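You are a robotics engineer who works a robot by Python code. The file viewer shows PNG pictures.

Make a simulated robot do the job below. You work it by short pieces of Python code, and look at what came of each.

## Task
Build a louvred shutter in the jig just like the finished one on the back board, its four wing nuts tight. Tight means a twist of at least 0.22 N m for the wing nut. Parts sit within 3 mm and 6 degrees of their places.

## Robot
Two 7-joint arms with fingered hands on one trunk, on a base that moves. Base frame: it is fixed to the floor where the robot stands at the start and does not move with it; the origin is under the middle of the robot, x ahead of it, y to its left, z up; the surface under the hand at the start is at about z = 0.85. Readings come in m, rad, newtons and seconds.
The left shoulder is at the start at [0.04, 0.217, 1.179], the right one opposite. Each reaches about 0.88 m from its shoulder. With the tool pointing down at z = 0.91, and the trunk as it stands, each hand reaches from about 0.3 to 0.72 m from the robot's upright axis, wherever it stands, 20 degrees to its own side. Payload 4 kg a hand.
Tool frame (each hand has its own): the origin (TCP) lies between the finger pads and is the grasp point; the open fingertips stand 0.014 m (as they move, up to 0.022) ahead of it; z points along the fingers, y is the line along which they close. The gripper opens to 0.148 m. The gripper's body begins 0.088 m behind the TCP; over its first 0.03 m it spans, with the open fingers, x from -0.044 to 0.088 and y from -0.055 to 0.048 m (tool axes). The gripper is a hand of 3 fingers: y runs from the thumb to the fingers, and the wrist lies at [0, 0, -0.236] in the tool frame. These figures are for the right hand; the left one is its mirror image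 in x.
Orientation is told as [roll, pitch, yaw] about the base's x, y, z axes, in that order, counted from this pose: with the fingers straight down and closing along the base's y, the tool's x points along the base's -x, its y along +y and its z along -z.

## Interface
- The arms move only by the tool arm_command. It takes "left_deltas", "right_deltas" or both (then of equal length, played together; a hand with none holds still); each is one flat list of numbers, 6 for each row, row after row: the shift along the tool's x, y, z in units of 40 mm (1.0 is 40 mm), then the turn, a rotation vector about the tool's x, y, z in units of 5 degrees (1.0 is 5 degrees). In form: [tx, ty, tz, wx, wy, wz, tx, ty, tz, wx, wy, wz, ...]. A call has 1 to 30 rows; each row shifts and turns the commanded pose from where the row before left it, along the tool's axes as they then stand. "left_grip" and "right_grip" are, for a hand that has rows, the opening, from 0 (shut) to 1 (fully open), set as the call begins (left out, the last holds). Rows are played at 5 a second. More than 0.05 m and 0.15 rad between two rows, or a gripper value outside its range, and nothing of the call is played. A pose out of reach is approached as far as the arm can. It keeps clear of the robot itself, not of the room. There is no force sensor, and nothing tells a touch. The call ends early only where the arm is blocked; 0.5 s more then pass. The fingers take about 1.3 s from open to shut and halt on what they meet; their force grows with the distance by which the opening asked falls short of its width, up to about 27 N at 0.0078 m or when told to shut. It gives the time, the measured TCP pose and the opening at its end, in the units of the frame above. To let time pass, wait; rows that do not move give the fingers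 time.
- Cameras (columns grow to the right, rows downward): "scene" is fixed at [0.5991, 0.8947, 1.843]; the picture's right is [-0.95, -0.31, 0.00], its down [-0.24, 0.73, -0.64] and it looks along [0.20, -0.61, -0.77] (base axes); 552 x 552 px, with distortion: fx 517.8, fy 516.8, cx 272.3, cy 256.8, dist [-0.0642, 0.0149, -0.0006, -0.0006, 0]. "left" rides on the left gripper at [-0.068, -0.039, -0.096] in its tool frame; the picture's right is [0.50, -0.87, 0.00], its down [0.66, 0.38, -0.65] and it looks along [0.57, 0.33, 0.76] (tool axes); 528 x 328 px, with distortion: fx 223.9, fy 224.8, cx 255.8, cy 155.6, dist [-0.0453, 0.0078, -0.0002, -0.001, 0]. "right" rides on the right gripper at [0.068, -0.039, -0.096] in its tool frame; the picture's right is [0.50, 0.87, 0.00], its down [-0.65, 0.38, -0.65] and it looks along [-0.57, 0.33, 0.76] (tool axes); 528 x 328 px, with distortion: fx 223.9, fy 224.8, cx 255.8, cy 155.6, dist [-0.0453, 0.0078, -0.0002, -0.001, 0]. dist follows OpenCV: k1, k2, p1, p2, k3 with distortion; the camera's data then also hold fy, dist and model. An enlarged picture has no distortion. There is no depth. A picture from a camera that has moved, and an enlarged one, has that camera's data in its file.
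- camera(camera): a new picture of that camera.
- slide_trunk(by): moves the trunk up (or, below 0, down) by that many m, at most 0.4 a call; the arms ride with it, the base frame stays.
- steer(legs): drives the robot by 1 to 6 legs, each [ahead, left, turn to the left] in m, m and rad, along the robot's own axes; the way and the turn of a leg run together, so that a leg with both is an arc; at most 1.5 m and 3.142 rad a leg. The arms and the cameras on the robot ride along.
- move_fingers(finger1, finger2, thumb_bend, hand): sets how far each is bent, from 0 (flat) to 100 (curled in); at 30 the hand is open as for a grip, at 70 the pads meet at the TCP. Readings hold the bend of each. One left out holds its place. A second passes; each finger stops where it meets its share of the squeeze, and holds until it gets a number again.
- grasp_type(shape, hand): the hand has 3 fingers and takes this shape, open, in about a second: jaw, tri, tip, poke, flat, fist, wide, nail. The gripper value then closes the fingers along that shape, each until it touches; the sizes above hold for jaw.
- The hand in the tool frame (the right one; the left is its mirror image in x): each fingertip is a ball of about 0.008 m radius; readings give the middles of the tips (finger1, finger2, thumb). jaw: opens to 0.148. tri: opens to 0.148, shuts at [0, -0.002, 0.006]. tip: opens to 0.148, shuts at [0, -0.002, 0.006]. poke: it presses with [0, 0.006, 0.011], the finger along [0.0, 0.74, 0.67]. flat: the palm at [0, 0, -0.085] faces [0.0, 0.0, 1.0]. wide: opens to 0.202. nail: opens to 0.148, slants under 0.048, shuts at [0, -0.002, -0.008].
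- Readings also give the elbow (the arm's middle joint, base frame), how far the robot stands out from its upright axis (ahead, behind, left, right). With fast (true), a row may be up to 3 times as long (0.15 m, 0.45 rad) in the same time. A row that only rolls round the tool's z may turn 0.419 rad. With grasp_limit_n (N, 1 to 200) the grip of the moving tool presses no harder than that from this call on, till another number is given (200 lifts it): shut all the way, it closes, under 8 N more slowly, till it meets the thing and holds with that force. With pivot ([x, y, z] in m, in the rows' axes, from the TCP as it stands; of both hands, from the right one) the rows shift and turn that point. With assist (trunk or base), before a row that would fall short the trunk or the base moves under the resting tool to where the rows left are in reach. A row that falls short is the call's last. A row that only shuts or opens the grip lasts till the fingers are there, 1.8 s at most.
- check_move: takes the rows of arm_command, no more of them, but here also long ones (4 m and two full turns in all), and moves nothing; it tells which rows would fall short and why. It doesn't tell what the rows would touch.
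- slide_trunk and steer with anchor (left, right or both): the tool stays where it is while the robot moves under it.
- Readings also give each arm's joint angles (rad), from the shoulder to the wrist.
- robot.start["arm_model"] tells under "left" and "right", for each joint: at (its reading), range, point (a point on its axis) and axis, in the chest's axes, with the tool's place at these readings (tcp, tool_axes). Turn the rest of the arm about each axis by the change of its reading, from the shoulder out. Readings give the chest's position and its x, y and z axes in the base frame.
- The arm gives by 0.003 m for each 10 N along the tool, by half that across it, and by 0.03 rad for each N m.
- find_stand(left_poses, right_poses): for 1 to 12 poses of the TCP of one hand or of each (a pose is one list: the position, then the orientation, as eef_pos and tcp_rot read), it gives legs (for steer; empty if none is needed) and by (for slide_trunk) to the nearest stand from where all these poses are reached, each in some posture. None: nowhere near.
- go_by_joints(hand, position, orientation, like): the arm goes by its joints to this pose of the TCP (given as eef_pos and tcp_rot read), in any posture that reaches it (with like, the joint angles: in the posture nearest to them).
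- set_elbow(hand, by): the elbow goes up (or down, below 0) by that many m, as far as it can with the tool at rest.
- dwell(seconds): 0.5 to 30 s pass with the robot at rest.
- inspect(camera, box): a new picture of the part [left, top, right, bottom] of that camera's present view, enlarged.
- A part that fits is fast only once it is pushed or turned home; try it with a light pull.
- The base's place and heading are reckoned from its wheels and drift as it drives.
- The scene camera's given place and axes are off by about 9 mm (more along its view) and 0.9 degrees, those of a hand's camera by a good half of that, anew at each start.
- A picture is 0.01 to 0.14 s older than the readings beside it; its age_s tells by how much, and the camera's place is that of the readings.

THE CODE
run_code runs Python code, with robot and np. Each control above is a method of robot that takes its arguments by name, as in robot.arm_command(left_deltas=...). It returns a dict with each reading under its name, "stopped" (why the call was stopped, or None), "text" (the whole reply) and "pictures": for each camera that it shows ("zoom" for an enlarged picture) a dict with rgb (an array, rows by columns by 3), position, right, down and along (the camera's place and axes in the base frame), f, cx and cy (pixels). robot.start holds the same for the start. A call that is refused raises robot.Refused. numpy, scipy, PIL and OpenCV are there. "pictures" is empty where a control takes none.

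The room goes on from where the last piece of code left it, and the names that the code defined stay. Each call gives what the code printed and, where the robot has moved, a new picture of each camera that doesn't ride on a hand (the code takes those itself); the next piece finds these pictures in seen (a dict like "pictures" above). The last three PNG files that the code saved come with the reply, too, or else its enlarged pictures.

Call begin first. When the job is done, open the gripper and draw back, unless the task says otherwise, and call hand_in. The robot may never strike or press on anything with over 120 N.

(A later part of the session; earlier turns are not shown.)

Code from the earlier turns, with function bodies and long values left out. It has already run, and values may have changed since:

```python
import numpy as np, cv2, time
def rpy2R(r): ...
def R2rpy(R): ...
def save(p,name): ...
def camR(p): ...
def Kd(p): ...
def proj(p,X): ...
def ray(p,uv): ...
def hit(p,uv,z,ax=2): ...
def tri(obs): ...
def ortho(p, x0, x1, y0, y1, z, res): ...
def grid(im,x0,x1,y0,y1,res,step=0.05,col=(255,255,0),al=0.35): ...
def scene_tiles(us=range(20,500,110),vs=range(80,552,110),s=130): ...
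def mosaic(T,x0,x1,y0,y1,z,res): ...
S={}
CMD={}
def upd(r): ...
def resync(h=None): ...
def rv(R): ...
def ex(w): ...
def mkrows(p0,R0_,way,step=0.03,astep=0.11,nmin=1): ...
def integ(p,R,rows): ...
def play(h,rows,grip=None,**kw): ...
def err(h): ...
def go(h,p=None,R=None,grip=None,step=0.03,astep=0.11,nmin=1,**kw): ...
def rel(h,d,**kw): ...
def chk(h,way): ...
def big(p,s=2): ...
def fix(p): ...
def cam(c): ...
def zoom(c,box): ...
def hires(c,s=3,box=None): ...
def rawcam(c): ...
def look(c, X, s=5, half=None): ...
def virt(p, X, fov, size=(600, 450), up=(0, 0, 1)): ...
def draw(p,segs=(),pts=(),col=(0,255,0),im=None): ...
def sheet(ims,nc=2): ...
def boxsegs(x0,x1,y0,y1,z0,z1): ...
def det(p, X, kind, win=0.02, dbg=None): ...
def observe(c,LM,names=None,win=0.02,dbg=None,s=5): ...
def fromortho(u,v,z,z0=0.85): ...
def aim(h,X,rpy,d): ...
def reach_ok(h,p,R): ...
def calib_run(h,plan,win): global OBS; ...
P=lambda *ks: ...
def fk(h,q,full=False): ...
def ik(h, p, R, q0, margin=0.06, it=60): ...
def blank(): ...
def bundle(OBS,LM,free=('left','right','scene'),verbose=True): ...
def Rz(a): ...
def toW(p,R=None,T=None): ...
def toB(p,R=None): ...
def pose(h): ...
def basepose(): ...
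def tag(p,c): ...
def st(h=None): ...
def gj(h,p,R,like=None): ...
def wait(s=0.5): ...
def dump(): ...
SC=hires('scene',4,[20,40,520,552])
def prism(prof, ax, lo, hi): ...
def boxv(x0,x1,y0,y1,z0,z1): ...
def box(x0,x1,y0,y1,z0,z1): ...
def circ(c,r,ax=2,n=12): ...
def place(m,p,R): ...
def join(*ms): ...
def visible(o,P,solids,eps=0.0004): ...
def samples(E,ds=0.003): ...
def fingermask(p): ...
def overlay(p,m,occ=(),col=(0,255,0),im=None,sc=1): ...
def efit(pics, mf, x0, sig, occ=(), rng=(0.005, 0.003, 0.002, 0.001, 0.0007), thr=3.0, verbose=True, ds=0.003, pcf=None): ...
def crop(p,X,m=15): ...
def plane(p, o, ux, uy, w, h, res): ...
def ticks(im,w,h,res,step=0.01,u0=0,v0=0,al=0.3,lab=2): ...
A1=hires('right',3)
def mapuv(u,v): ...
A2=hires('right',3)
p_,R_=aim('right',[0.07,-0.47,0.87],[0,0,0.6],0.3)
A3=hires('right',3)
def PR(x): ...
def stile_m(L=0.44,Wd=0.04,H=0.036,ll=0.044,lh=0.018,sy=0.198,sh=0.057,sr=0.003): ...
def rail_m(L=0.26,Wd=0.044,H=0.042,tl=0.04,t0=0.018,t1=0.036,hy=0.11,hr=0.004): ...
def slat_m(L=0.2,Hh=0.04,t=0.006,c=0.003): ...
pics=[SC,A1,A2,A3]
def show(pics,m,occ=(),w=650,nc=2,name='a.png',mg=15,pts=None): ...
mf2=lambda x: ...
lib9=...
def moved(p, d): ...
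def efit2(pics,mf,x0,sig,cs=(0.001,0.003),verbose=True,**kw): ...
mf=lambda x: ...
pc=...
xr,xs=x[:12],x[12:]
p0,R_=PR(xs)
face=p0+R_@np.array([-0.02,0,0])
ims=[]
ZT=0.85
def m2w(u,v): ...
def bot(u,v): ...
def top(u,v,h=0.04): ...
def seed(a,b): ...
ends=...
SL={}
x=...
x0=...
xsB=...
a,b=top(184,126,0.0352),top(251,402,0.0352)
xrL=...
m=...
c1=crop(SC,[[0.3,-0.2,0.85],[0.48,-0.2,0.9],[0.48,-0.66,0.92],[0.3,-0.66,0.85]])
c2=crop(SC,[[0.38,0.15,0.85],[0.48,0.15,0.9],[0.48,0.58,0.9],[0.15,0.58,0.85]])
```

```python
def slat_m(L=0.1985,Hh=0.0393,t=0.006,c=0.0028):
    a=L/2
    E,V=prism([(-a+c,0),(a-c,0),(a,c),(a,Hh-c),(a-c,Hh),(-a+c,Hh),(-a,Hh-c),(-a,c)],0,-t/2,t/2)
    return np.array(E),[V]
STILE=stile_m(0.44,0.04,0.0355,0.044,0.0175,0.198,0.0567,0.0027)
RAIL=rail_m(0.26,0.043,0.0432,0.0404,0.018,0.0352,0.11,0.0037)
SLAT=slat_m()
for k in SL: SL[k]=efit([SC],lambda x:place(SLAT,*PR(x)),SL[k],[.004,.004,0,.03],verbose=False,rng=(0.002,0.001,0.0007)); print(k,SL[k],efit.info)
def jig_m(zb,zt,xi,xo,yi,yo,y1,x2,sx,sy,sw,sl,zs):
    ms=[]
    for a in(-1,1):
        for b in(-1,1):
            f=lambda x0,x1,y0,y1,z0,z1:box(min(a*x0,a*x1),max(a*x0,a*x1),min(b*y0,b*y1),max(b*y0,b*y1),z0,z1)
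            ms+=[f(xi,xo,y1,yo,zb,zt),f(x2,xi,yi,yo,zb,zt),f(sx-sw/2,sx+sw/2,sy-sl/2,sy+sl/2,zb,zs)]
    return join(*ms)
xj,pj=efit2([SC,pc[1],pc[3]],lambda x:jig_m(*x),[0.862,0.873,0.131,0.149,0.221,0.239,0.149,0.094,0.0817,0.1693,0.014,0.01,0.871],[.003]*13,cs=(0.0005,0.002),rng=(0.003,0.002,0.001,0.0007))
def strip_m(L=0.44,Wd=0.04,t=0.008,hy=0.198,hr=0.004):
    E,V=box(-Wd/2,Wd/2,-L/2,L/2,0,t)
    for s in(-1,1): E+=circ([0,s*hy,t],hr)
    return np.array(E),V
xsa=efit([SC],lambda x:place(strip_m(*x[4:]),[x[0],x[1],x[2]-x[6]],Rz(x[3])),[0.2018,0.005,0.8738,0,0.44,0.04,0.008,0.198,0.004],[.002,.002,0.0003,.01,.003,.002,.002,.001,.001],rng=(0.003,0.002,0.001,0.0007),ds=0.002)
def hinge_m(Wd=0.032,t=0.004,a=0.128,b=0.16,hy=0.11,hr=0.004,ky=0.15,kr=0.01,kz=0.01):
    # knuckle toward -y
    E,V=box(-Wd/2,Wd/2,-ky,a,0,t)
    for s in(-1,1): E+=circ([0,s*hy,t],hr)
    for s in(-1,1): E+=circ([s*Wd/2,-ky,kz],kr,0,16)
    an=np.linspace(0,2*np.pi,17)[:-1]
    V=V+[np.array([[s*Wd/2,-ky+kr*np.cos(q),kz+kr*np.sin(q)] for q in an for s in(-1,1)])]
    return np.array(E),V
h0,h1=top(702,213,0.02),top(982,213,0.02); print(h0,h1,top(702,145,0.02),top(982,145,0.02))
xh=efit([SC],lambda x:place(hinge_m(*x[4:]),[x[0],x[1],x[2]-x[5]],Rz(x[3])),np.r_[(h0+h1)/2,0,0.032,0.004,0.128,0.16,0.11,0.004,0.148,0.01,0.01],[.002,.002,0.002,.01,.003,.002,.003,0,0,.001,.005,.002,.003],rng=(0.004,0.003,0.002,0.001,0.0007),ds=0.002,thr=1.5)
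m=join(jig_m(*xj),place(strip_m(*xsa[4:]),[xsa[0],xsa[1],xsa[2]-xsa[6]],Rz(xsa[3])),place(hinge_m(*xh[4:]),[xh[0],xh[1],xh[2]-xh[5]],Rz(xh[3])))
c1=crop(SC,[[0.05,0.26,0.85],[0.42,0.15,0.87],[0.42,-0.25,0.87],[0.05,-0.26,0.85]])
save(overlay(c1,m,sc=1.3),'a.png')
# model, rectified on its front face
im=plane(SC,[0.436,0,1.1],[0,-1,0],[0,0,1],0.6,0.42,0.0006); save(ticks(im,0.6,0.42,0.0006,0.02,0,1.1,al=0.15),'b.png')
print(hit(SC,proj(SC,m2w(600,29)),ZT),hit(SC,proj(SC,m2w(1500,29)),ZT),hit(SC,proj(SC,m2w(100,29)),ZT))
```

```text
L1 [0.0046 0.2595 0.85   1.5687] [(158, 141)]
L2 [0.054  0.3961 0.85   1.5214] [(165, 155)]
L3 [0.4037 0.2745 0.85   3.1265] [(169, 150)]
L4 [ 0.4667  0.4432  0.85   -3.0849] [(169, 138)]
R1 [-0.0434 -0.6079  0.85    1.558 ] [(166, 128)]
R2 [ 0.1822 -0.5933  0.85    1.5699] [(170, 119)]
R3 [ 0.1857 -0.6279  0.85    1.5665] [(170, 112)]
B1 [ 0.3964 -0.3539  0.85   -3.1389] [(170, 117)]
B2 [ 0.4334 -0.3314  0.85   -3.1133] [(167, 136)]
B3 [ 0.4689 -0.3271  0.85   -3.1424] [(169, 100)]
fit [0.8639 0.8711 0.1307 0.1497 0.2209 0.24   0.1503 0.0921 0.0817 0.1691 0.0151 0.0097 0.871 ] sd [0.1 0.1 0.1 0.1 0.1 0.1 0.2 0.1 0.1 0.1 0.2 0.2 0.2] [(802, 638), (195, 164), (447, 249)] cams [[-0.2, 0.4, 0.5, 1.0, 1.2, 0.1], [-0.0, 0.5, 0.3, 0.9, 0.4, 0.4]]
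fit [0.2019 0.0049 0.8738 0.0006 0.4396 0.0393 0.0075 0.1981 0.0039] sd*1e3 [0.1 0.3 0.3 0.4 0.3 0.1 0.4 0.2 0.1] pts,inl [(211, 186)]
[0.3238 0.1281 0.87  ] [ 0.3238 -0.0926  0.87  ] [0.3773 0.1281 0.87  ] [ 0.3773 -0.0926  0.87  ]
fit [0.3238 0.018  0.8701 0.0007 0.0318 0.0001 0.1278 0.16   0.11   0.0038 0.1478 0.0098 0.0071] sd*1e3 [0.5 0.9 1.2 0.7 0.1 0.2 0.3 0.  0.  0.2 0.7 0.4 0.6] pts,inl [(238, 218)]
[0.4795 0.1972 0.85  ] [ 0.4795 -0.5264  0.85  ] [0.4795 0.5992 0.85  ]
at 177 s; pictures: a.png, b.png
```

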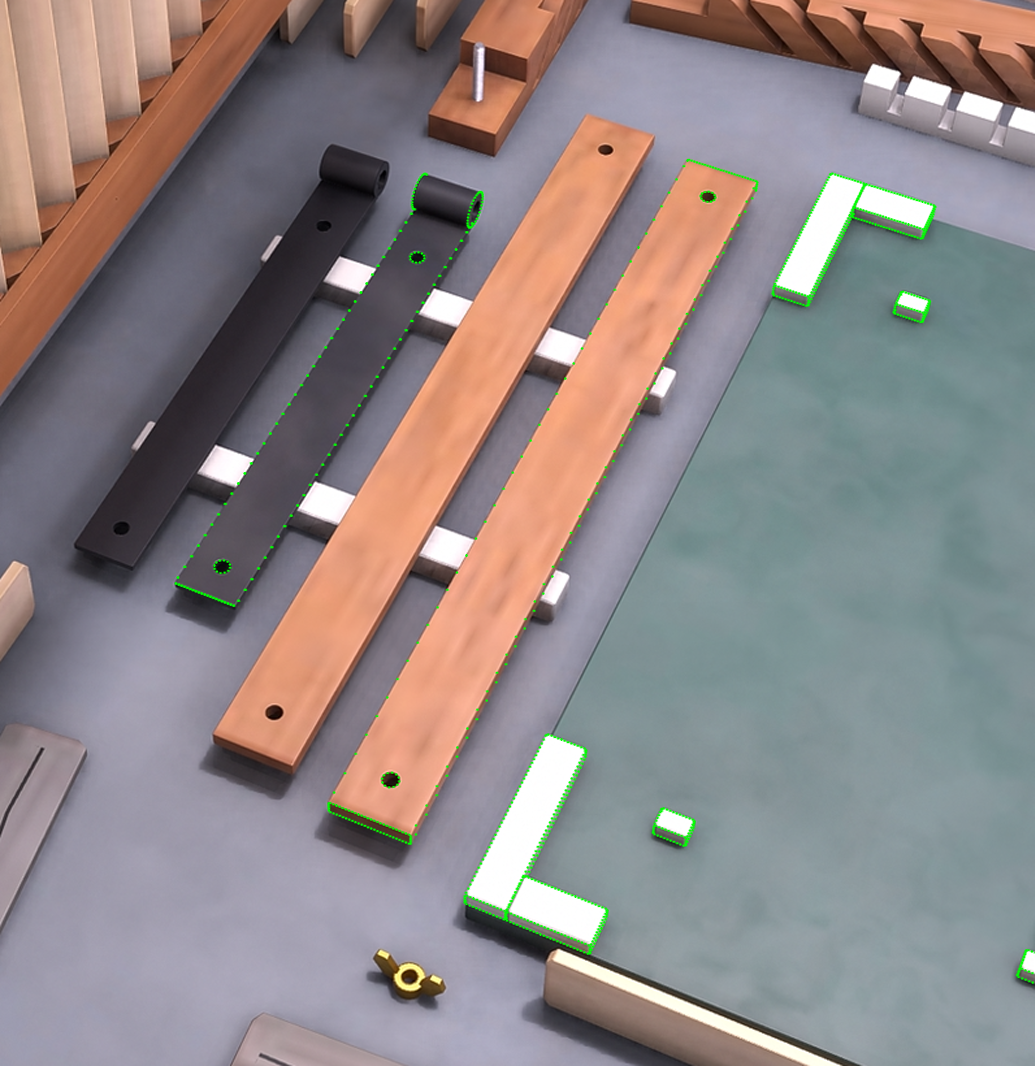

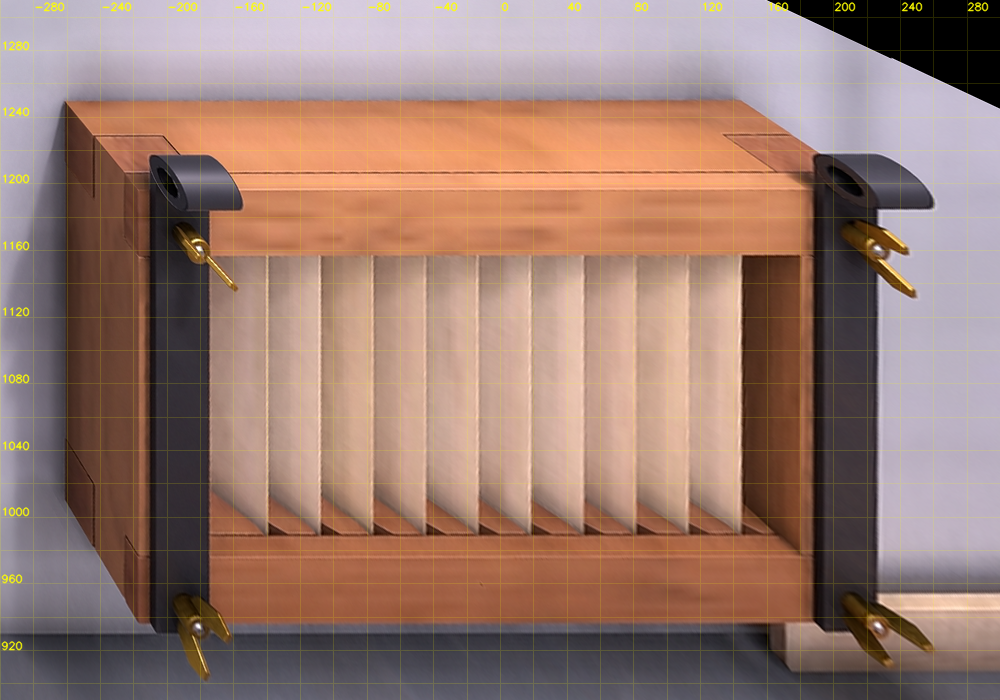

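```python
def Rzy(z,y):
    z=np.array(z,float);z/=np.linalg.norm(z);y=np.array(y,float);y=y-z*(y@z);y/=np.linalg.norm(y);return np.c_[np.cross(y,z),y,z]
def grip(h,w,lim=None,n=1):
    kw={} if lim is None else {'grasp_limit_n':lim}
    return play(h,[np.zeros(6)]*n,grip=float(np.clip(w/0.148,0,1)),**kw)
go('left',[-0.25,0.2,1.12],[0,0,1.1])
go('right',[-0.02,-0.45,1.1],[0,0,1.0])
X=np.array([-0.1,-0.12,1.12]);d=SC['position']-X;d/=np.linalg.norm(d)
zt=np.array([0,d[2],-d[1]]);Rt=Rzy(zt,np.cross(zt,-d))
print(R2rpy(Rt),chk('right',[(X,Rt)]))
go('right',X,Rt)
ims=[]
def prof(lbl):
    wait();p,R=pose('right');z=look('scene',p-R[:,2]*0.06,5)
    im=ticks(plane(z,p-R[:,2]*0.055,R[:,1],-R[:,2],0.16,0.17,0.0004),0.16,0.17,0.0004,0.01,0,0.055,al=0.2)
    ims.append(im);print(lbl,S['right_opening'],S['right_bend'],S['right_fingertips'])
for w in(0.08,0.03,0.0): grip('right',w); prof(w)
upd(robot.grasp_type(shape='nail',hand='right'))
for w in(0.045,0.02,0.0): grip('right',w); prof(w)
upd(robot.grasp_type(shape='jaw',hand='right'))
save(sheet(ims,3),'a.png')
```

```text
[ 0.0313 -0.6923  1.5218] every row is in reach
right fingertips at the last pose, as now bent (base frame): [[0.414, -0.003, 1.068], [0.432, 0.105, 1.159], [0.545, 0.034, 1.11]]
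0.08 0.0794 [48.0, 48.0, 48.0] [[0.0406, 0.0242, 0.0057], [-0.0403, 0.0241, 0.006], [0.0003, -0.0474, 0.0057]]
0.03 0.0292 [62.0, 62.0, 62.0] [[0.0204, 0.0117, 0.0053], [-0.0194, 0.011, 0.0059], [0.0005, -0.0226, 0.0055]]
0.0 0.0 [70.0, 71.0, 70.0] [[0.0046, 0.0039, 0.0058], [-0.0056, 0.0038, 0.0064], [-0.0006, -0.0035, 0.006]]
0.045 0.0473 [62.0, 62.0, 50.0] [[0.0253, 0.0147, -0.0081], [-0.0264, 0.0152, -0.008], [0.0006, -0.0314, -0.0082]]
0.02 0.0205 [70.0, 70.0, 58.0] [[0.0157, 0.0091, -0.0095], [-0.0159, 0.0084, -0.0085], [0.0, -0.0179, -0.0083]]
0.0 0.0001 [75.0, 75.0, 84.0] [[0.0047, 0.0028, -0.0079], [-0.0047, 0.0026, -0.0083], [-0.0001, -0.0062, -0.0092]]
at 200 s; pictures: scene, a.png
```

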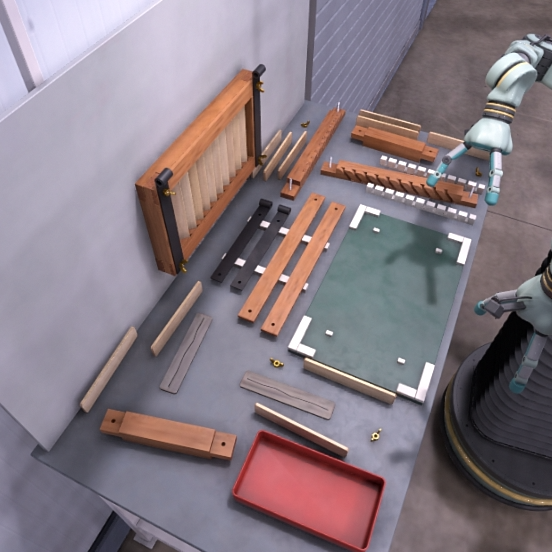

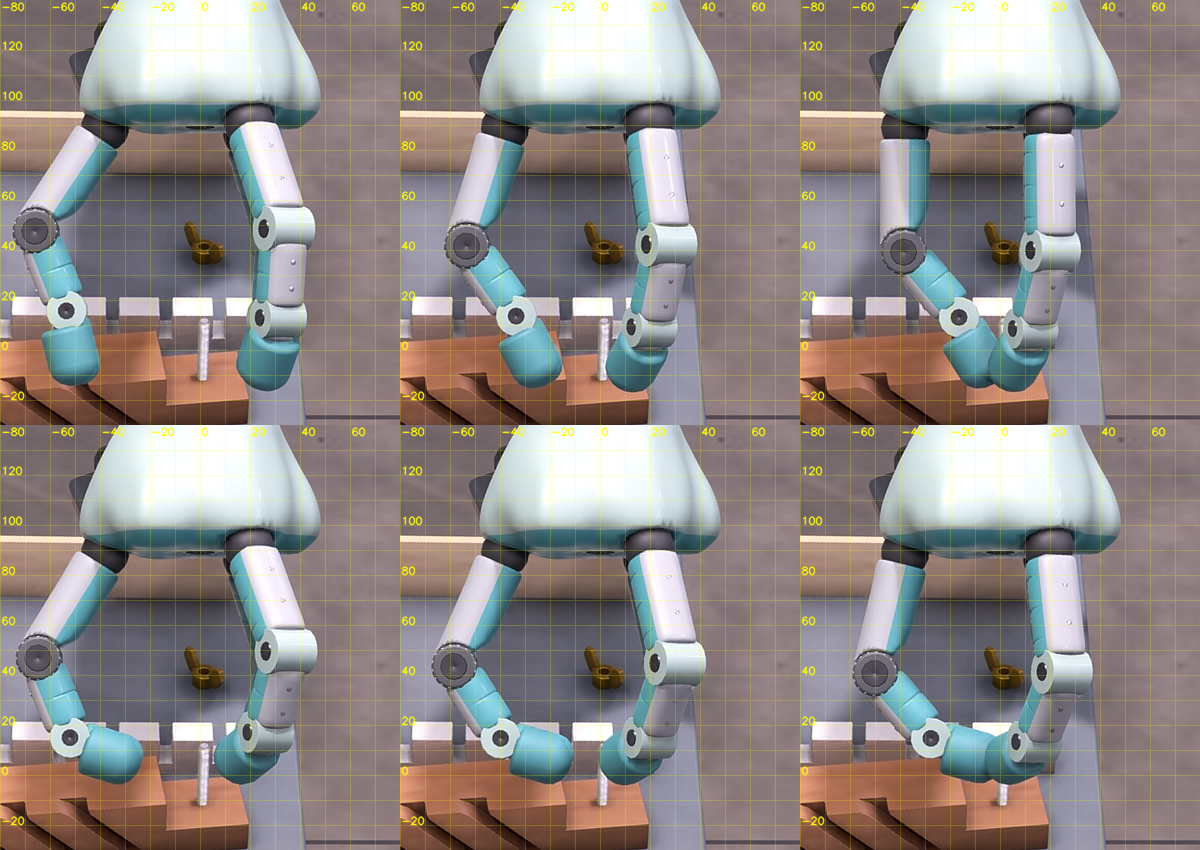

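```python
lib10=r'''
ZT=0.85; ZJ=0.8632
def stile_g(side,gd=0.011):
    E,Sd=stile_m(0.44,0.04,0.0355,0.044,0.0175,0.198,0.0567,0.0027);E=[e for e in E]
    xf=side*0.02;xb=side*(0.02-gd);H=0.0355
    E=[e for e in E if not(abs(e[0][0]-xf)<1e-6 and abs(e[1][0]-xf)<1e-6 and abs(e[0][2]-H)<1e-6 and abs(e[1][2]-H)<1e-6)]
    P=lambda x,y,z:np.array([x,-y,z]);last=-0.176
    for i in range(10):
        c=-0.16+0.032*i
        pl=[(c+0.025,H),(c+0.0238,0.032),(c-0.0052,0.003),(c+0.0052,0.003),(c+0.0337,0.0315),(c+0.0395,H)]
        for a,b in zip(pl[:-1],pl[1:]): E.append((P(xf,*a),P(xf,*b)))
        E+=[(P(xf,last,H),P(xf,c+0.025,H)),(P(xf,c+0.025,H),P(xb,c+0.025,H)),(P(xb,c+0.025,H),P(xb,c+0.036,H))];last=c+0.0395
    E.append((P(xf,last,H),P(xf,0.176,H)))
    return np.array(E),Sd
def fine(h,p,R=None,tol=0.0005,n=4,rtol=0.003):
    p=np.asarray(p,float)
    if R is not None and np.shape(R)==(3,): R=rpy2R(R)
    for i in range(n):
        pm,Rm=pose(h);pc,Rc=CMD[h];d=p-pm;w=np.zeros(3) if R is None else rv(R@Rm.T)
        if np.linalg.norm(d)<tol and np.linalg.norm(w)<rtol: break
        if np.linalg.norm(w)<rtol: w=w*0
        k=1 if i==0 else 0.7
        r=go(h,pc+d*k,ex(w*k)@Rc)
        if r['stopped']: break
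def goto(h,p,R=None,**kw):
    # move so that the measured pose comes to the target
    if R is not None and np.shape(R)==(3,): R=rpy2R(R)
    r=go(h,p,R,**kw)
    if not r['stopped']: fine(h,p,R)
    return r
def X6(x,p0,R0_): return p0+x[:3],ex(x[3:6])@R0_
def locate(model,p0,R0_,pics,static=(),sig=(0.003,0.003,0.003,0.02,0.02,0.02),occ=(),rng=(0.004,0.002,0.001,0.0007),verbose=True,**kw):
    p0=np.array(p0,float);stat=join(*static) if len(static) else None
    def mf(x):
        m=place(model,*X6(x,p0,R0_))
        return m if stat is None else (np.concatenate([m[0],stat[0]]),m[1]+stat[1])
    x,pc=efit2(pics,mf,np.zeros(6),np.array(sig,float),rng=rng,occ=occ,verbose=False,**kw)
    p,R=X6(x,p0,R0_)
    if verbose: print('loc',p,'rot',rv(R),'d',(x*1e3).round(1),'sd',(efit.sd[:6]*1e3).round(1),efit.info,[((q['position']-o['position'])*1e3).round(1).tolist() for q,o in zip(pc,pics) if q['cam']!='scene'])
    locate.m=mf(x);locate.pc=pc
    return p,R
def inhand(h,p,R):
    pt,Rt=pose(h);return Rt.T@(p-pt),Rt.T@R
def held(h,G):
    pt,Rt=pose(h);return pt+Rt@G[0],Rt@G[1]
def toolfor(p,R,G):
    Rt=R@G[1].T;return np.array(p)-Rt@G[0],Rt
def bb(m): return np.array(m[0]).reshape(-1,3)
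'''
open('lib10.py','w').write(lib10); exec(lib10)
STA,STB=stile_g(1),stile_g(-1)
JIG=jig_m(0.8639,0.8711,0.1307,0.1497,0.2209,0.24,0.1503,0.0921,0.0817,0.1692,0.0148,0.0097,0.871)
pA,RA=locate(STA,[0.0824,-0.3748,ZT],Rz(1.6896),[SC,pc[1],pc[2],pc[3]],sig=(.002,.002,0,0,0,.01),rng=(0.001,0.0007))
# grasp: thumb on grooved side (+x local), tool y = -x local
Rg=Rzy([0,0,-1],-RA[:,0]); pg=pA+[0,0,0.025]+Rg[:,1]*0.0093
print(R2rpy(Rg),pg)
go('right',[-0.05,-0.3,1.08],[0,0,2.2]); print(chk('right',[(pg+[0,0,0.07],Rg),(pg,Rg)]))
goto('right',pg+[0,0,0.07],Rg,grip=0.08/0.148); st('right')
ph=hires('right',2); show([ph],place(STA,pA,RA),w=900,nc=1)
```

```text
loc [ 0.0822 -0.3745  0.85  ] rot [0.     0.     1.6899] d [-0.2  0.3  0.   0.   0.   0.3] sd [0.1 0.1 0.  0.  0.  0.4] [(672, 552), (630, 505), (380, 333), (305, 274)] [[0.0, 0.3, 0.6], [-0.4, -0.1, 0.2], [-0.2, -0.1, 0.5]]
[ 0.      0.     -3.0225] [ 0.0833 -0.3837  0.875 ]
every row is in reach
right fingertips at the last pose, as now bent (base frame): [[0.687, -0.281, 0.864], [0.545, -0.282, 0.865], [0.615, -0.159, 0.865]]
right [ 0.0844 -0.3833  0.9451] [-0.003 -0.001 -3.028] open 0.0794 err [ 0.   1.1 -4.7] [2. 9. 3.] q [ 1.76  0.51 -1.96  1.15 -1.79  1.64 -1.48] elb [-0.15 -0.54  1.23]
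at 207 s; pictures: scene, a.png
```

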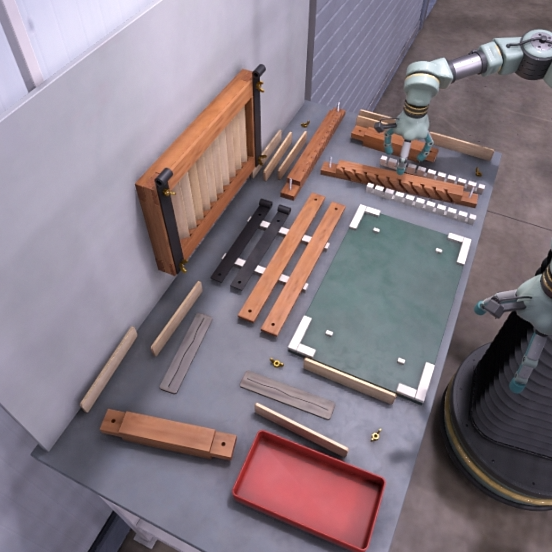

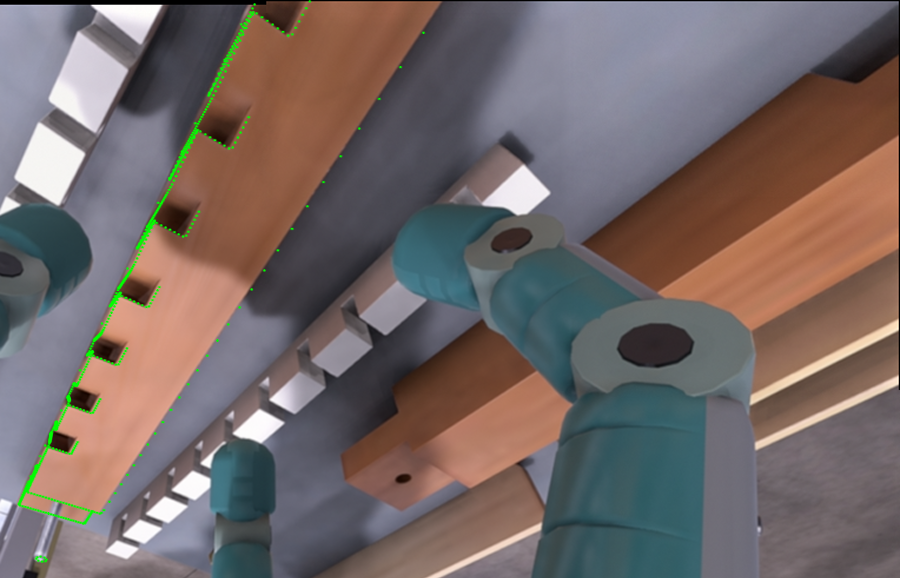

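```python
lib11=r'''
def armerr(ph,static,rng=(0.005,0.003,0.002,0.001,0.0007),cs=(0.002,0.004),verbose=True,occ=(),at=None,**kw):
    # true minus read pose of the hand, from static things seen by its camera
    stat=join(*static)
    x=efit([ph],lambda x:stat,np.zeros(6),[cs[0]]*3+[cs[1]]*3,pcf=lambda x,i,p:moved(p,x),rng=rng,verbose=False,occ=occ,**kw)
    a=ph['tcp'][0] if at is None else np.array(at)
    d=x[:3]+np.cross(x[3:],a-ph['position'])
    if verbose: print('armerr mm',(d*1e3).round(1),'mrad',(x[3:]*1e3).round(1),'sd',(efit.sd*1e3).round(1),efit.info)
    armerr.p=moved(ph,x)
    return d,x[3:]
'''
open('lib11.py','w').write(lib11); exec(lib11)
STA,STB=stile_g(1,0.010),stile_g(-1,0.010)
pR1,RR1=np.array([0.1403,-0.5256,ZT]),Rz(-1.5921)
d,w=armerr(ph,[place(STA,pA,RA),place(RAIL,pR1,RR1)])
goto('right',pg-d*[1,1,0],Rg,step=0.015); st('right')
r=grip('right',0,lim=200); st('right'); print(S['right_fingertips'],S['right_bend'])
wait(); st('right')
z=look('scene',bb(place(STA,pA,RA)),5)
p1,R1=locate(STA,pA,RA,[z],sig=(.002,.002,0,0,0,.01))
show([z],locate.m,w=900,nc=1)
```

```text
armerr mm [ 0.3 -0.7 -0.1] mrad [ 0.7 -0.1  2.6] sd [0.2 0.2 0.2 1.2 0.9 0.6] [(617, 456)]
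right [ 0.083  -0.3836  0.8759] [ 0.002  0.004 -3.018] open 0.0799 err [-1.  -3.9 -5.8] [-5.  5.  2.] q [ 1.63  0.5  -1.95  1.14 -1.82  1.52 -1.42] elb [-0.14 -0.53  1.19]
right [ 0.0835 -0.3789  0.8776] [-0.001  0.004 -3.015] open 0.0553 err [-0.5  0.8 -4.1] [-2.  5.  5.] q [ 1.63  0.5  -1.95  1.14 -1.82  1.52 -1.42] elb [-0.14 -0.53  1.19]
[[0.0268, 0.0167, 0.0063], [-0.0368, 0.0207, 0.0062], [-0.0001, -0.0362, 0.0062]] [57.0, 51.0, 56.0]
right [ 0.0828 -0.3794  0.877 ] [-0.001  0.002 -3.015] open 0.0484 err [-1.3  0.3 -4.7] [-3.  7.  5.] q [ 1.63  0.5  -1.95  1.14 -1.82  1.52 -1.42] elb [-0.14 -0.54  1.19]
loc [ 0.081  -0.3719  0.85  ] rot [0.     0.     1.6975] d [-1.3  2.6  0.   0.   0.   7.7] sd [0.1 0.1 0.  0.  0.  0.5] [(652, 551)] []
at 213 s; pictures: scene, a.png
```

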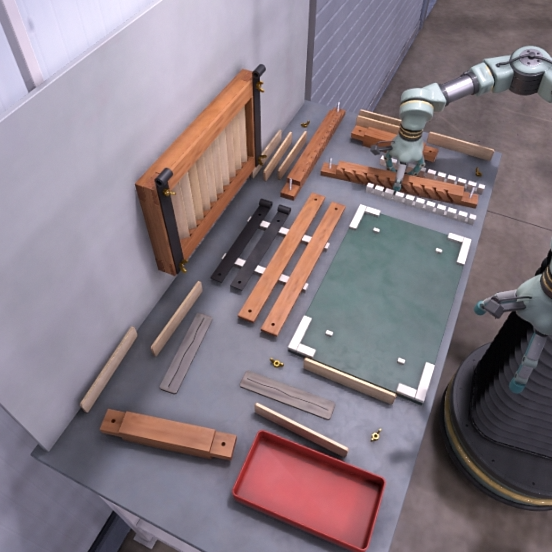

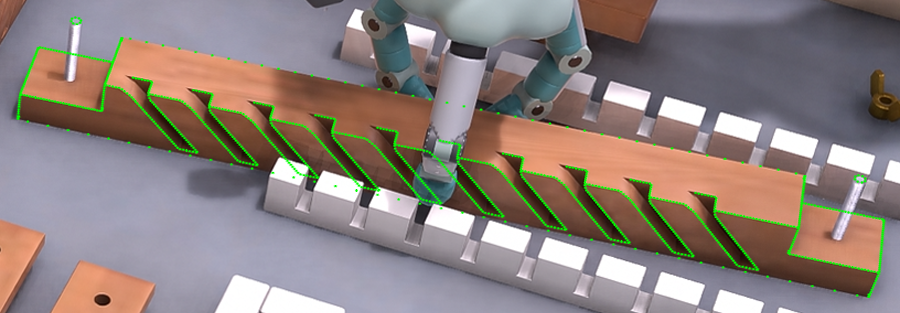

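```python
print(S['right_fingertips'],S['right_bend'])
rel('right',[0,0,0.012],step=0.006); wait(); st('right'); print(S['right_fingertips'],S['right_bend'])
z=look('scene',bb(place(STA,pA,RA)),5); ph=hires('right',2)
p1,R1=locate(STA,p1+[0,0,0.01],R1,[z,ph],sig=(.003,.003,.004,.03,.03,.01),cs=(0.0007,0.002))
G=inhand('right',p1,R1); print(G[0],rv(G[1]))
show(locate.pc,locate.m,w=700,nc=2)
```

```text
[[0.0135, 0.0165, 0.0017], [-0.0209, 0.0164, 0.0021], [0.0004, -0.0339, 0.0055]] [64.0, 61.0, 56.0]
right [ 0.0842 -0.3799  0.889 ] [-0.001  0.004 -3.013] open 0.0423 err [ 0.2 -0.3 -4.7] [-2.  5.  7.] q [ 1.66  0.5  -1.95  1.15 -1.81  1.54 -1.43] elb [-0.14 -0.53  1.2 ]
[[0.0035, 0.0165, -0.0005], [-0.0106, 0.015, 0.0], [0.0004, -0.0339, 0.0055]] [71.0, 68.0, 56.0]
loc [ 0.0806 -0.3716  0.8609] rot [0.004  0.0062 1.6936] d [-0.4  0.3  0.9 -1.8  6.3 -3.9] sd [0.1 0.5 0.4 7.9 2.1 2. ] [(655, 169), (390, 85)] [[0.4, 0.4, -0.1]]
[-0.0026 -0.0087  0.0281] [-2.224   2.2104 -0.0138]
at 215 s; pictures: scene, a.png
```

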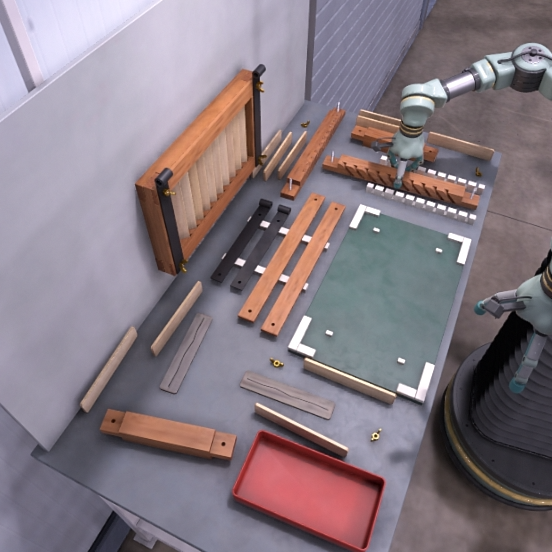

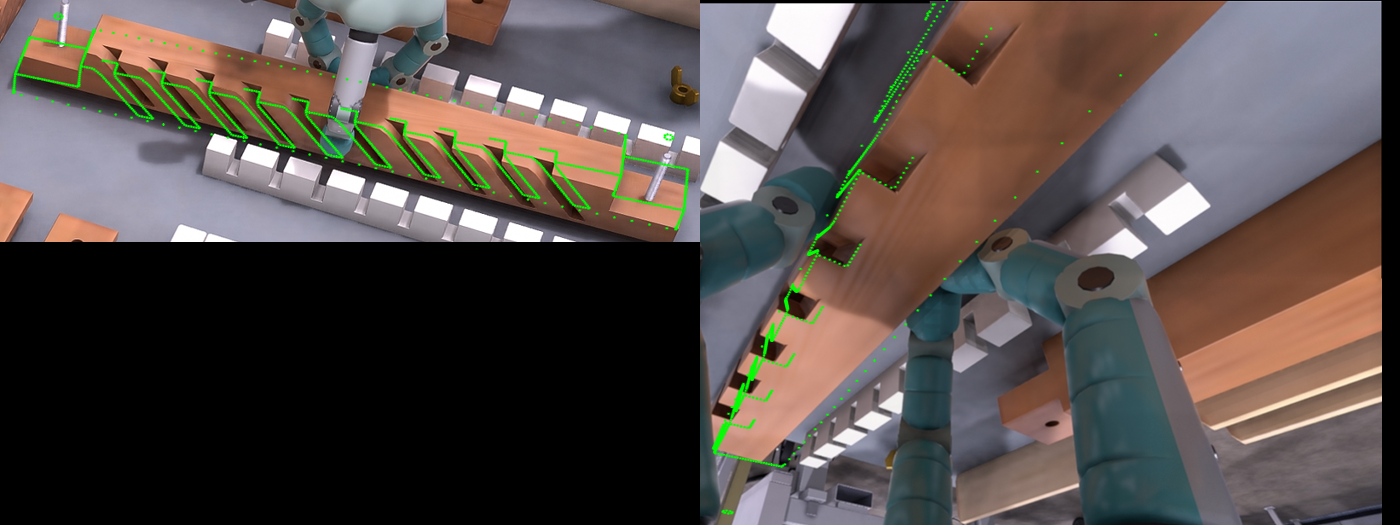

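```python
rel('right',[0,0,-0.012],step=0.004); grip('right',0.072); wait(); st('right'); print(S['right_fingertips'],S['right_bend'])
z=look('scene',bb(place(STA,pA,RA)),5)
pA,RA=locate(STA,[0.081,-0.372,ZT],Rz(1.695),[z],sig=(.003,.003,0,0,0,.02),rng=(0.006,0.004,0.002,0.001,0.0007))
Rg=Rzy([0,0,-1],-RA[:,0]); pg=pA+[0,0,0.026]+Rg[:,1]*0.0093
goto('right',pg,Rg); st('right')
for w in(0.062,0.058,0.055,0.052,0.049,0.046):
    grip('right',w); wait(); print(w,S['right_opening'],S['right_fingertips'],S['right_bend'],err('right')[0].round(1))
ph=hires('right',2); show([ph],place(STA,pA,RA),w=700,nc=1)
```

```text
right [ 0.082  -0.3786  0.8767] [-0.001  0.004 -3.015] open 0.0717 err [-2.1  1.1 -5. ] [-2.  5.  5.] q [ 1.63  0.5  -1.95  1.14 -1.82  1.52 -1.43] elb [-0.14 -0.53  1.19]
[[0.0373, 0.022, 0.0063], [-0.0364, 0.0212, 0.0052], [-0.0004, -0.044, 0.005]] [51.0, 51.0, 50.0]
loc [ 0.08   -0.3727  0.85  ] rot [0.     0.     1.6272] d [ -1.   -0.7   0.    0.    0.  -67.8] sd [0.1 0.1 0.  0.  0.  0.5] [(656, 562)] []
right [ 0.0813 -0.3819  0.8751] [ 0.002  0.    -3.084] open 0.0712 err [-1.7 -0.2 -6. ] [-3.  7.  4.] q [ 1.63  0.5  -1.94  1.15 -1.82  1.52 -1.35] elb [-0.14 -0.54  1.19]
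0.062 0.0621 [[0.0335, 0.0196, 0.0057], [-0.0338, 0.0206, 0.0061], [0.0005, -0.0386, 0.0064]] [53.0, 53.0, 53.0] [-1.7 -0.3 -6. ]
0.058 0.0566 [[0.0314, 0.0192, 0.0057], [-0.0325, 0.0183, 0.0057], [0.0003, -0.0374, 0.0061]] [54.0, 54.0, 55.0] [-1.7 -0.2 -5.9]
0.055 0.0551 [[0.0312, 0.0177, 0.0059], [-0.0309, 0.0184, 0.0056], [0.0002, -0.0357, 0.0063]] [55.0, 55.0, 55.0] [-1.6 -0.  -6.1]
0.052 0.0526 [[0.0262, 0.0169, 0.0045], [-0.0262, 0.0169, 0.0049], [0.0002, -0.0357, 0.0063]] [57.0, 58.0, 55.0] [-1.6 -0.2 -6. ]
0.049 0.0489 [[0.0229, 0.0166, 0.0053], [-0.0213, 0.0167, 0.0047], [-0.0001, -0.0356, 0.006]] [60.0, 60.0, 56.0] [-1.6 -0.2 -5.9]
0.046 0.0481 [[0.0188, 0.0172, 0.0038], [-0.0188, 0.0171, 0.0039], [-0.0001, -0.0356, 0.006]] [62.0, 62.0, 55.0] [-1.7 -0.  -6.1]
at 229 s; pictures: scene, a.png
```

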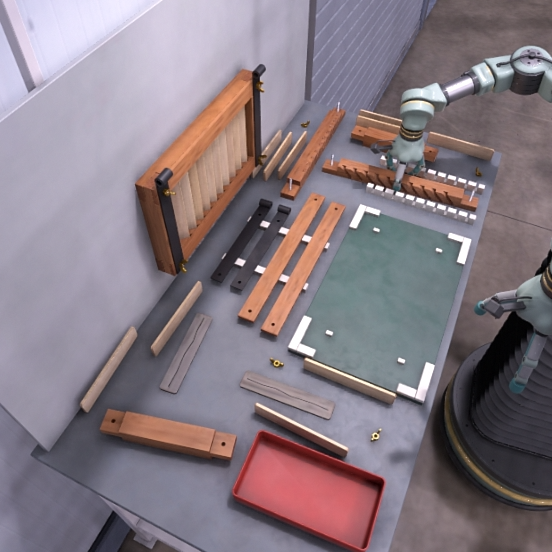

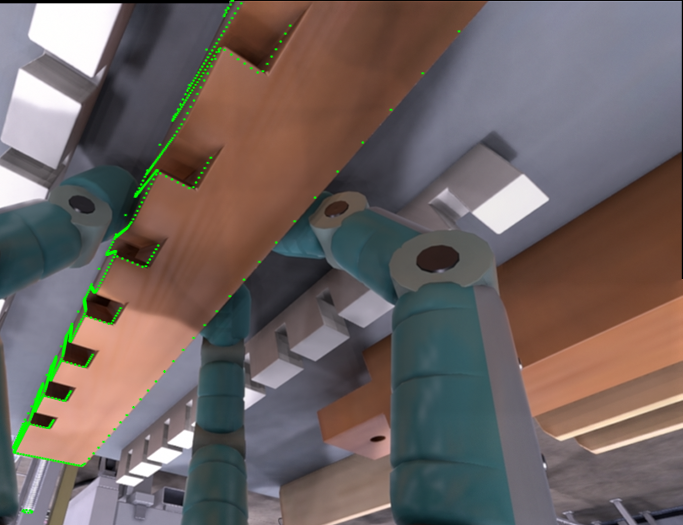

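```python
G0=inhand('right',pA,RA)
rel('right',[0,0,0.015],step=0.005); wait(); st('right'); print(S['right_fingertips'],S['right_bend'])
p1,R1=held('right',G0)
z=look('scene',bb(place(STA,p1,R1)),5); ph=hires('right',2)
p1,R1=locate(STA,p1,R1,[z,ph],sig=(.003,.003,.004,.03,.03,.02),cs=(0.0007,0.002),rng=(0.008,0.006,0.004,0.002,0.001,0.0007))
G=inhand('right',p1,R1); print(G[0],rv(G[1]))
show(locate.pc,locate.m,w=700,nc=2)
```

```text
right [ 0.0804 -0.3796  0.8903] [ 0.004  0.    -3.082] open 0.0476 err [-2.6  2.1 -5.8] [-5.  7.  6.] q [ 1.66  0.51 -1.95  1.17 -1.82  1.54 -1.35] elb [-0.15 -0.54  1.2 ]
[[0.0182, 0.0167, 0.0046], [-0.0188, 0.0171, 0.0039], [-0.0001, -0.0356, 0.006]] [62.0, 62.0, 55.0]
loc [ 0.0792 -0.3722  0.8649] rot [-0.0034  0.0027  1.6251] d [ 0.1 -1.6 -0.4 -1.9 -0.4 -2.1] sd [0.1 0.4 0.3 2.5 1.3 1.4] [(654, 571), (400, 331)] [[0.4, -0.4, -0.5]]
[-0.0007 -0.0075  0.0254] [ 2.2274 -2.2153 -0.0005]
at 230 s; pictures: scene, a.png
```

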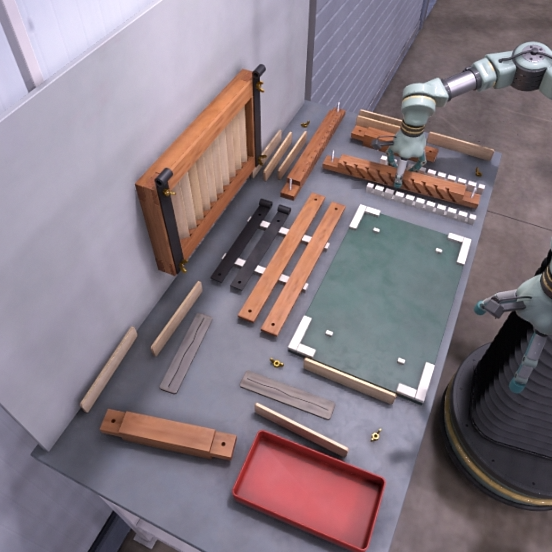

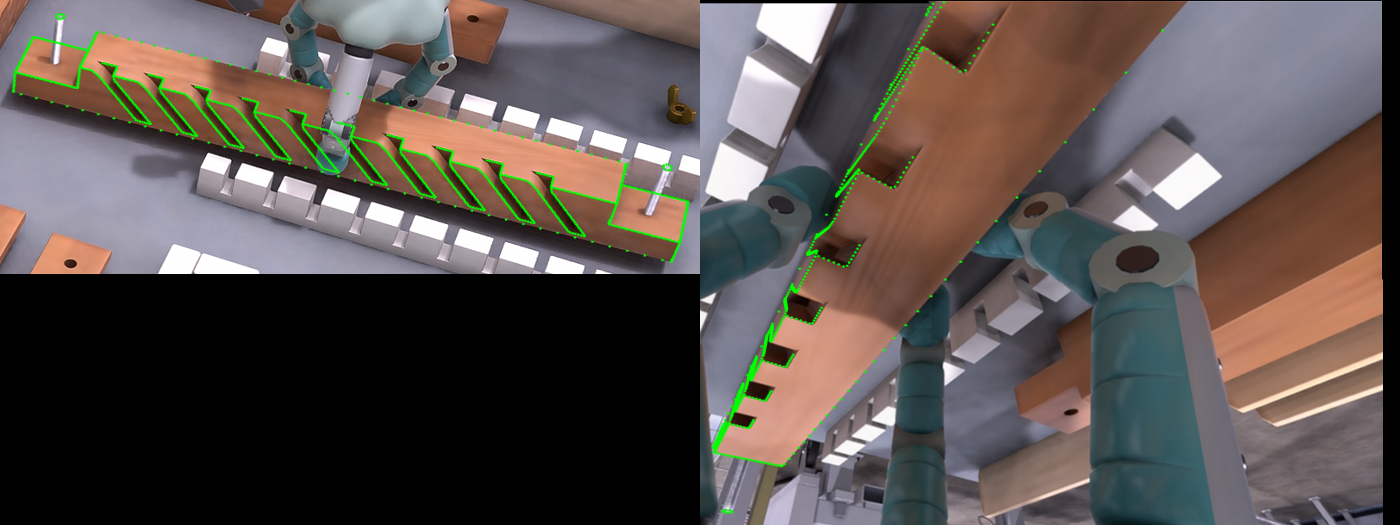

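```python
rel('right',[0,0,0.09],step=0.02)
TA=np.array([-0.11,0,ZJ])
pt,Rt=toolfor(TA+[0,0,0.10],np.eye(3),G); print(chk('right',[(pt,Rt),(pt-[0,0,0.1],Rt)]))
go('right',pt,Rt,step=0.02,astep=0.07)
pt,Rt=toolfor(TA+[0,0,0.016],np.eye(3),G); goto('right',pt,Rt,step=0.015); wait(); st('right')
def meas(h,model,G,static,cams=('scene','hand'),occ=(),sig=(.002,.002,.002,.02,.02,.01),rng=(0.004,0.002,0.001,0.0007),s=2,**kw):
    p1,R1=held(h,G);pics=[]
    for c in cams:
        if c=='scene': pics.append(look('scene',bb(place(model,p1,R1)),5,12))
        elif c=='hand': pics.append(hires(h,s))
        else: pics.append(c)
    return locate(model,p1,R1,pics,static,sig=sig,cs=(0.001,0.003),rng=rng,occ=occ,**kw)
p1,R1=meas('right',STA,G,[JIG]); G=inhand('right',p1,R1); print(G[0])
show(locate.pc,locate.m,w=700,pts=bb(place(STA,p1,R1)),mg=60)
```

```text
every row is in reach
right fingertips at the last pose, as now bent (base frame): [[0.439, 0.144, 0.882], [0.443, 0.182, 0.882], [0.492, 0.158, 0.879]]
right [-0.1161 -0.0008  0.9053] [ 0.001 -0.002  1.575] open 0.048 err [-2.3 -0.6 -2.3] [1. 9. 7.] q [ 1.6  -0.21 -1.75  1.24 -1.99  1.68  1.04] elb [-0.16 -0.28  1.19]
loc [-0.107  -0.0006  0.878 ] rot [-0.0008  0.0203  0.0002] d [ 1.7 -0.6 -1.9 -2.5 19.4  1.2] sd [0.1 0.2 0.3 1.3 3.3 0.5] [(1021, 542), (441, 283)] [[0.2, -0.1, -0.2]]
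[-0.0001 -0.0092  0.0273]
at 242 s; pictures: scene, a.png
```

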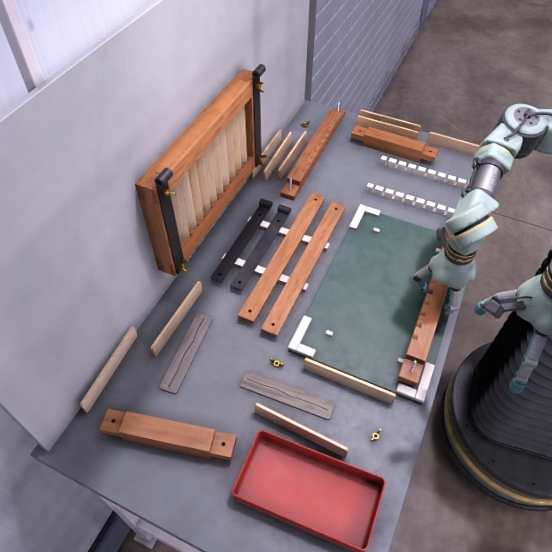

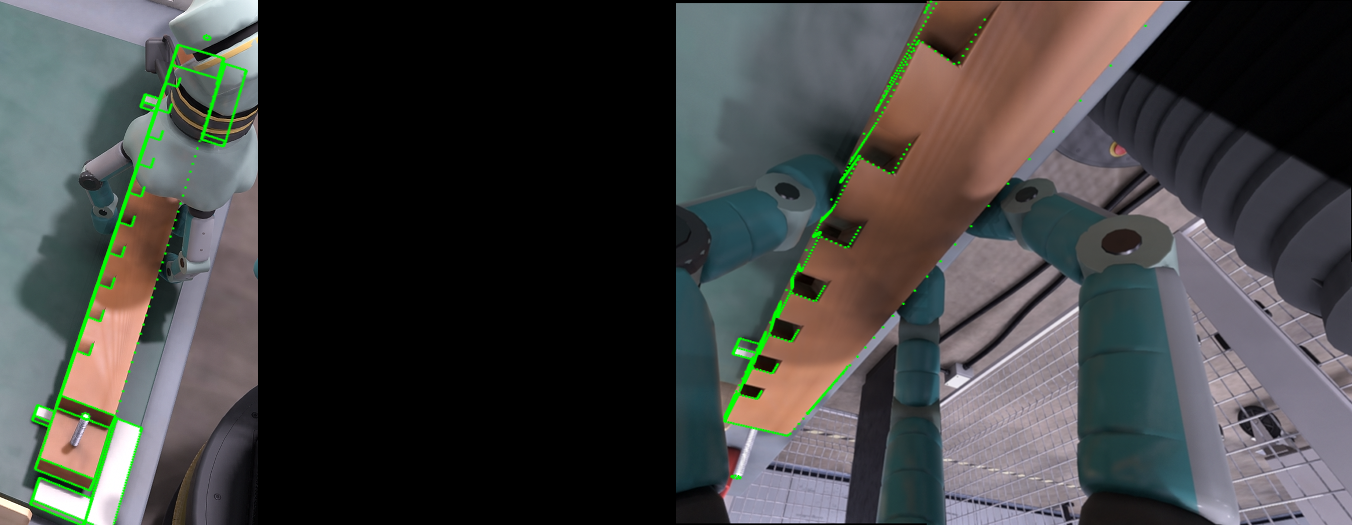

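```python
def servo(h,model,G,p,R,static,n=3,tol=(0.0006,0.0006,0.001),rtol=(0.008,0.015,0.002),**kw):
    for i in range(n):
        pt,Rt=toolfor(p,R,G); fine(h,pt,Rt,tol=0.0004,rtol=0.0025); wait()
        p1,R1=meas(h,model,G,static,**kw); G=inhand(h,p1,R1)
        if (np.abs(p1-p)<tol).all() and (np.abs(rv(R1@R.T))<rtol).all(): return G,True
    return G,False
G,ok=servo('right',STA,G,TA+[0,0,0.011],np.eye(3),[JIG]); print(ok); st('right')
if ok:
    rel('right',[0,0,-0.006],step=0.003); wait(); p1,R1=meas('right',STA,G,[JIG]); st('right')
show(locate.pc,locate.m,w=700,pts=bb(place(STA,p1,R1)),mg=60)
```

```text
loc [-0.1092 -0.0004  0.8739] rot [ 0.0078 -0.0414  0.0089] d [  1.1   1.4   0.5   7.5 -39.7   9.8] sd [0.1 0.2 0.2 1.1 2.7 0.4] [(932, 514), (423, 342)] [[1.1, -0.4, 0.0]]
loc [-0.1092 -0.0009  0.874 ] rot [-0.0031  0.0198 -0.0149] d [-0.1 -0.6 -0.6 -7.  15.3 -8.7] sd [0.1 0.2 0.2 1.2 2.5 0.4] [(957, 605), (437, 356)] [[1.1, 0.2, 0.3]]
loc [-0.1097 -0.0001  0.8735] rot [-0.005  -0.0082  0.0039] d [  0.9  -0.   -0.5  -9.9 -11.    2.8] sd [0.1 0.2 0.3 1.2 2.7 0.5] [(935, 524), (414, 335)] [[0.3, 0.6, -0.4]]
False
right [-0.1205 -0.0011  0.9015] [ 0.008 -0.007  1.575] open 0.0479 err [-4.1 -0.1 -3.5] [5. 7. 5.] q [ 1.6  -0.21 -1.75  1.25 -1.99  1.67  1.05] elb [-0.16 -0.28  1.18]
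at 252 s; pictures: scene, a.png
```

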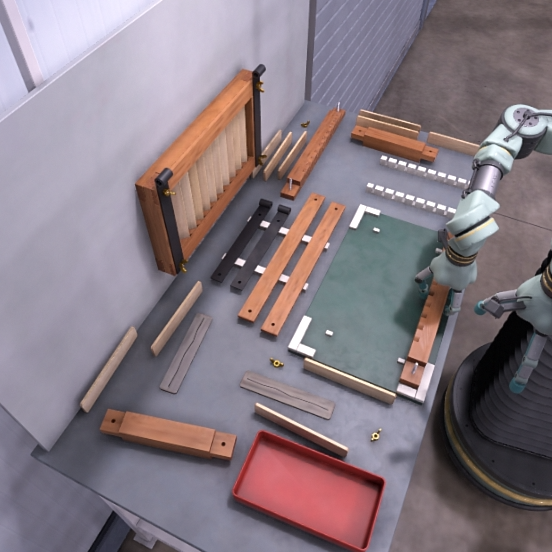

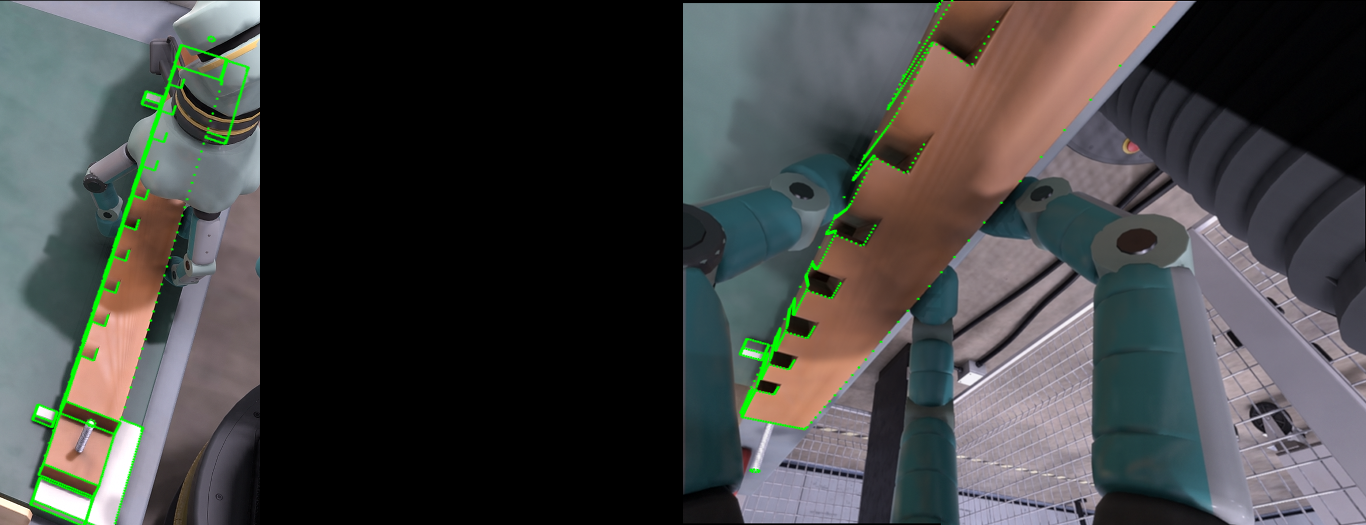

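```python
for i in range(3):
    rel('right',[0,0,-0.0035],step=0.002); st('right')
wait(); p1,R1=meas('right',STA,G,[JIG]); print(S['right_fingertips'])
z=look('scene',[-0.11,0.2,0.87],6); 
save(sheet([z['rgb'],overlay(z,locate.m)],2),'a.png')
```

```text
right [-0.1194 -0.0012  0.8986] [ 0.006 -0.001  1.573] open 0.0479 err [-2.9 -0.2 -2.9] [-1.  5.  3.] q [ 1.6  -0.22 -1.75  1.24 -1.99  1.67  1.05] elb [-0.16 -0.28  1.18]
right [-0.1196 -0.0012  0.8954] [0.006 0.002 1.576] open 0.0479 err [-3.1 -0.2 -2.6] [-4.  5.  6.] q [ 1.59 -0.22 -1.76  1.24 -1.99  1.67  1.05] elb [-0.16 -0.28  1.18]
right [-0.1203 -0.0014  0.8912] [0.006 0.002 1.576] open 0.048 err [-3.8 -0.4 -3.3] [-4.  5.  6.] q [ 1.58 -0.22 -1.76  1.24 -2.    1.66  1.05] elb [-0.16 -0.28  1.18]
loc [-0.1092 -0.0005  0.8637] rot [-0.0063 -0.0065  0.001 ] d [-0.   0.1  1.   7.8  3.6 -1.9] sd [0.1 0.2 0.3 1.4 2.8 0.5] [(989, 528), (450, 348)] [[1.4, -0.3, -0.0]]
[[0.0203, 0.016, 0.0038], [-0.0193, 0.0163, 0.0035], [0.0001, -0.0347, 0.0063]]
at 255 s; pictures: scene, a.png
```

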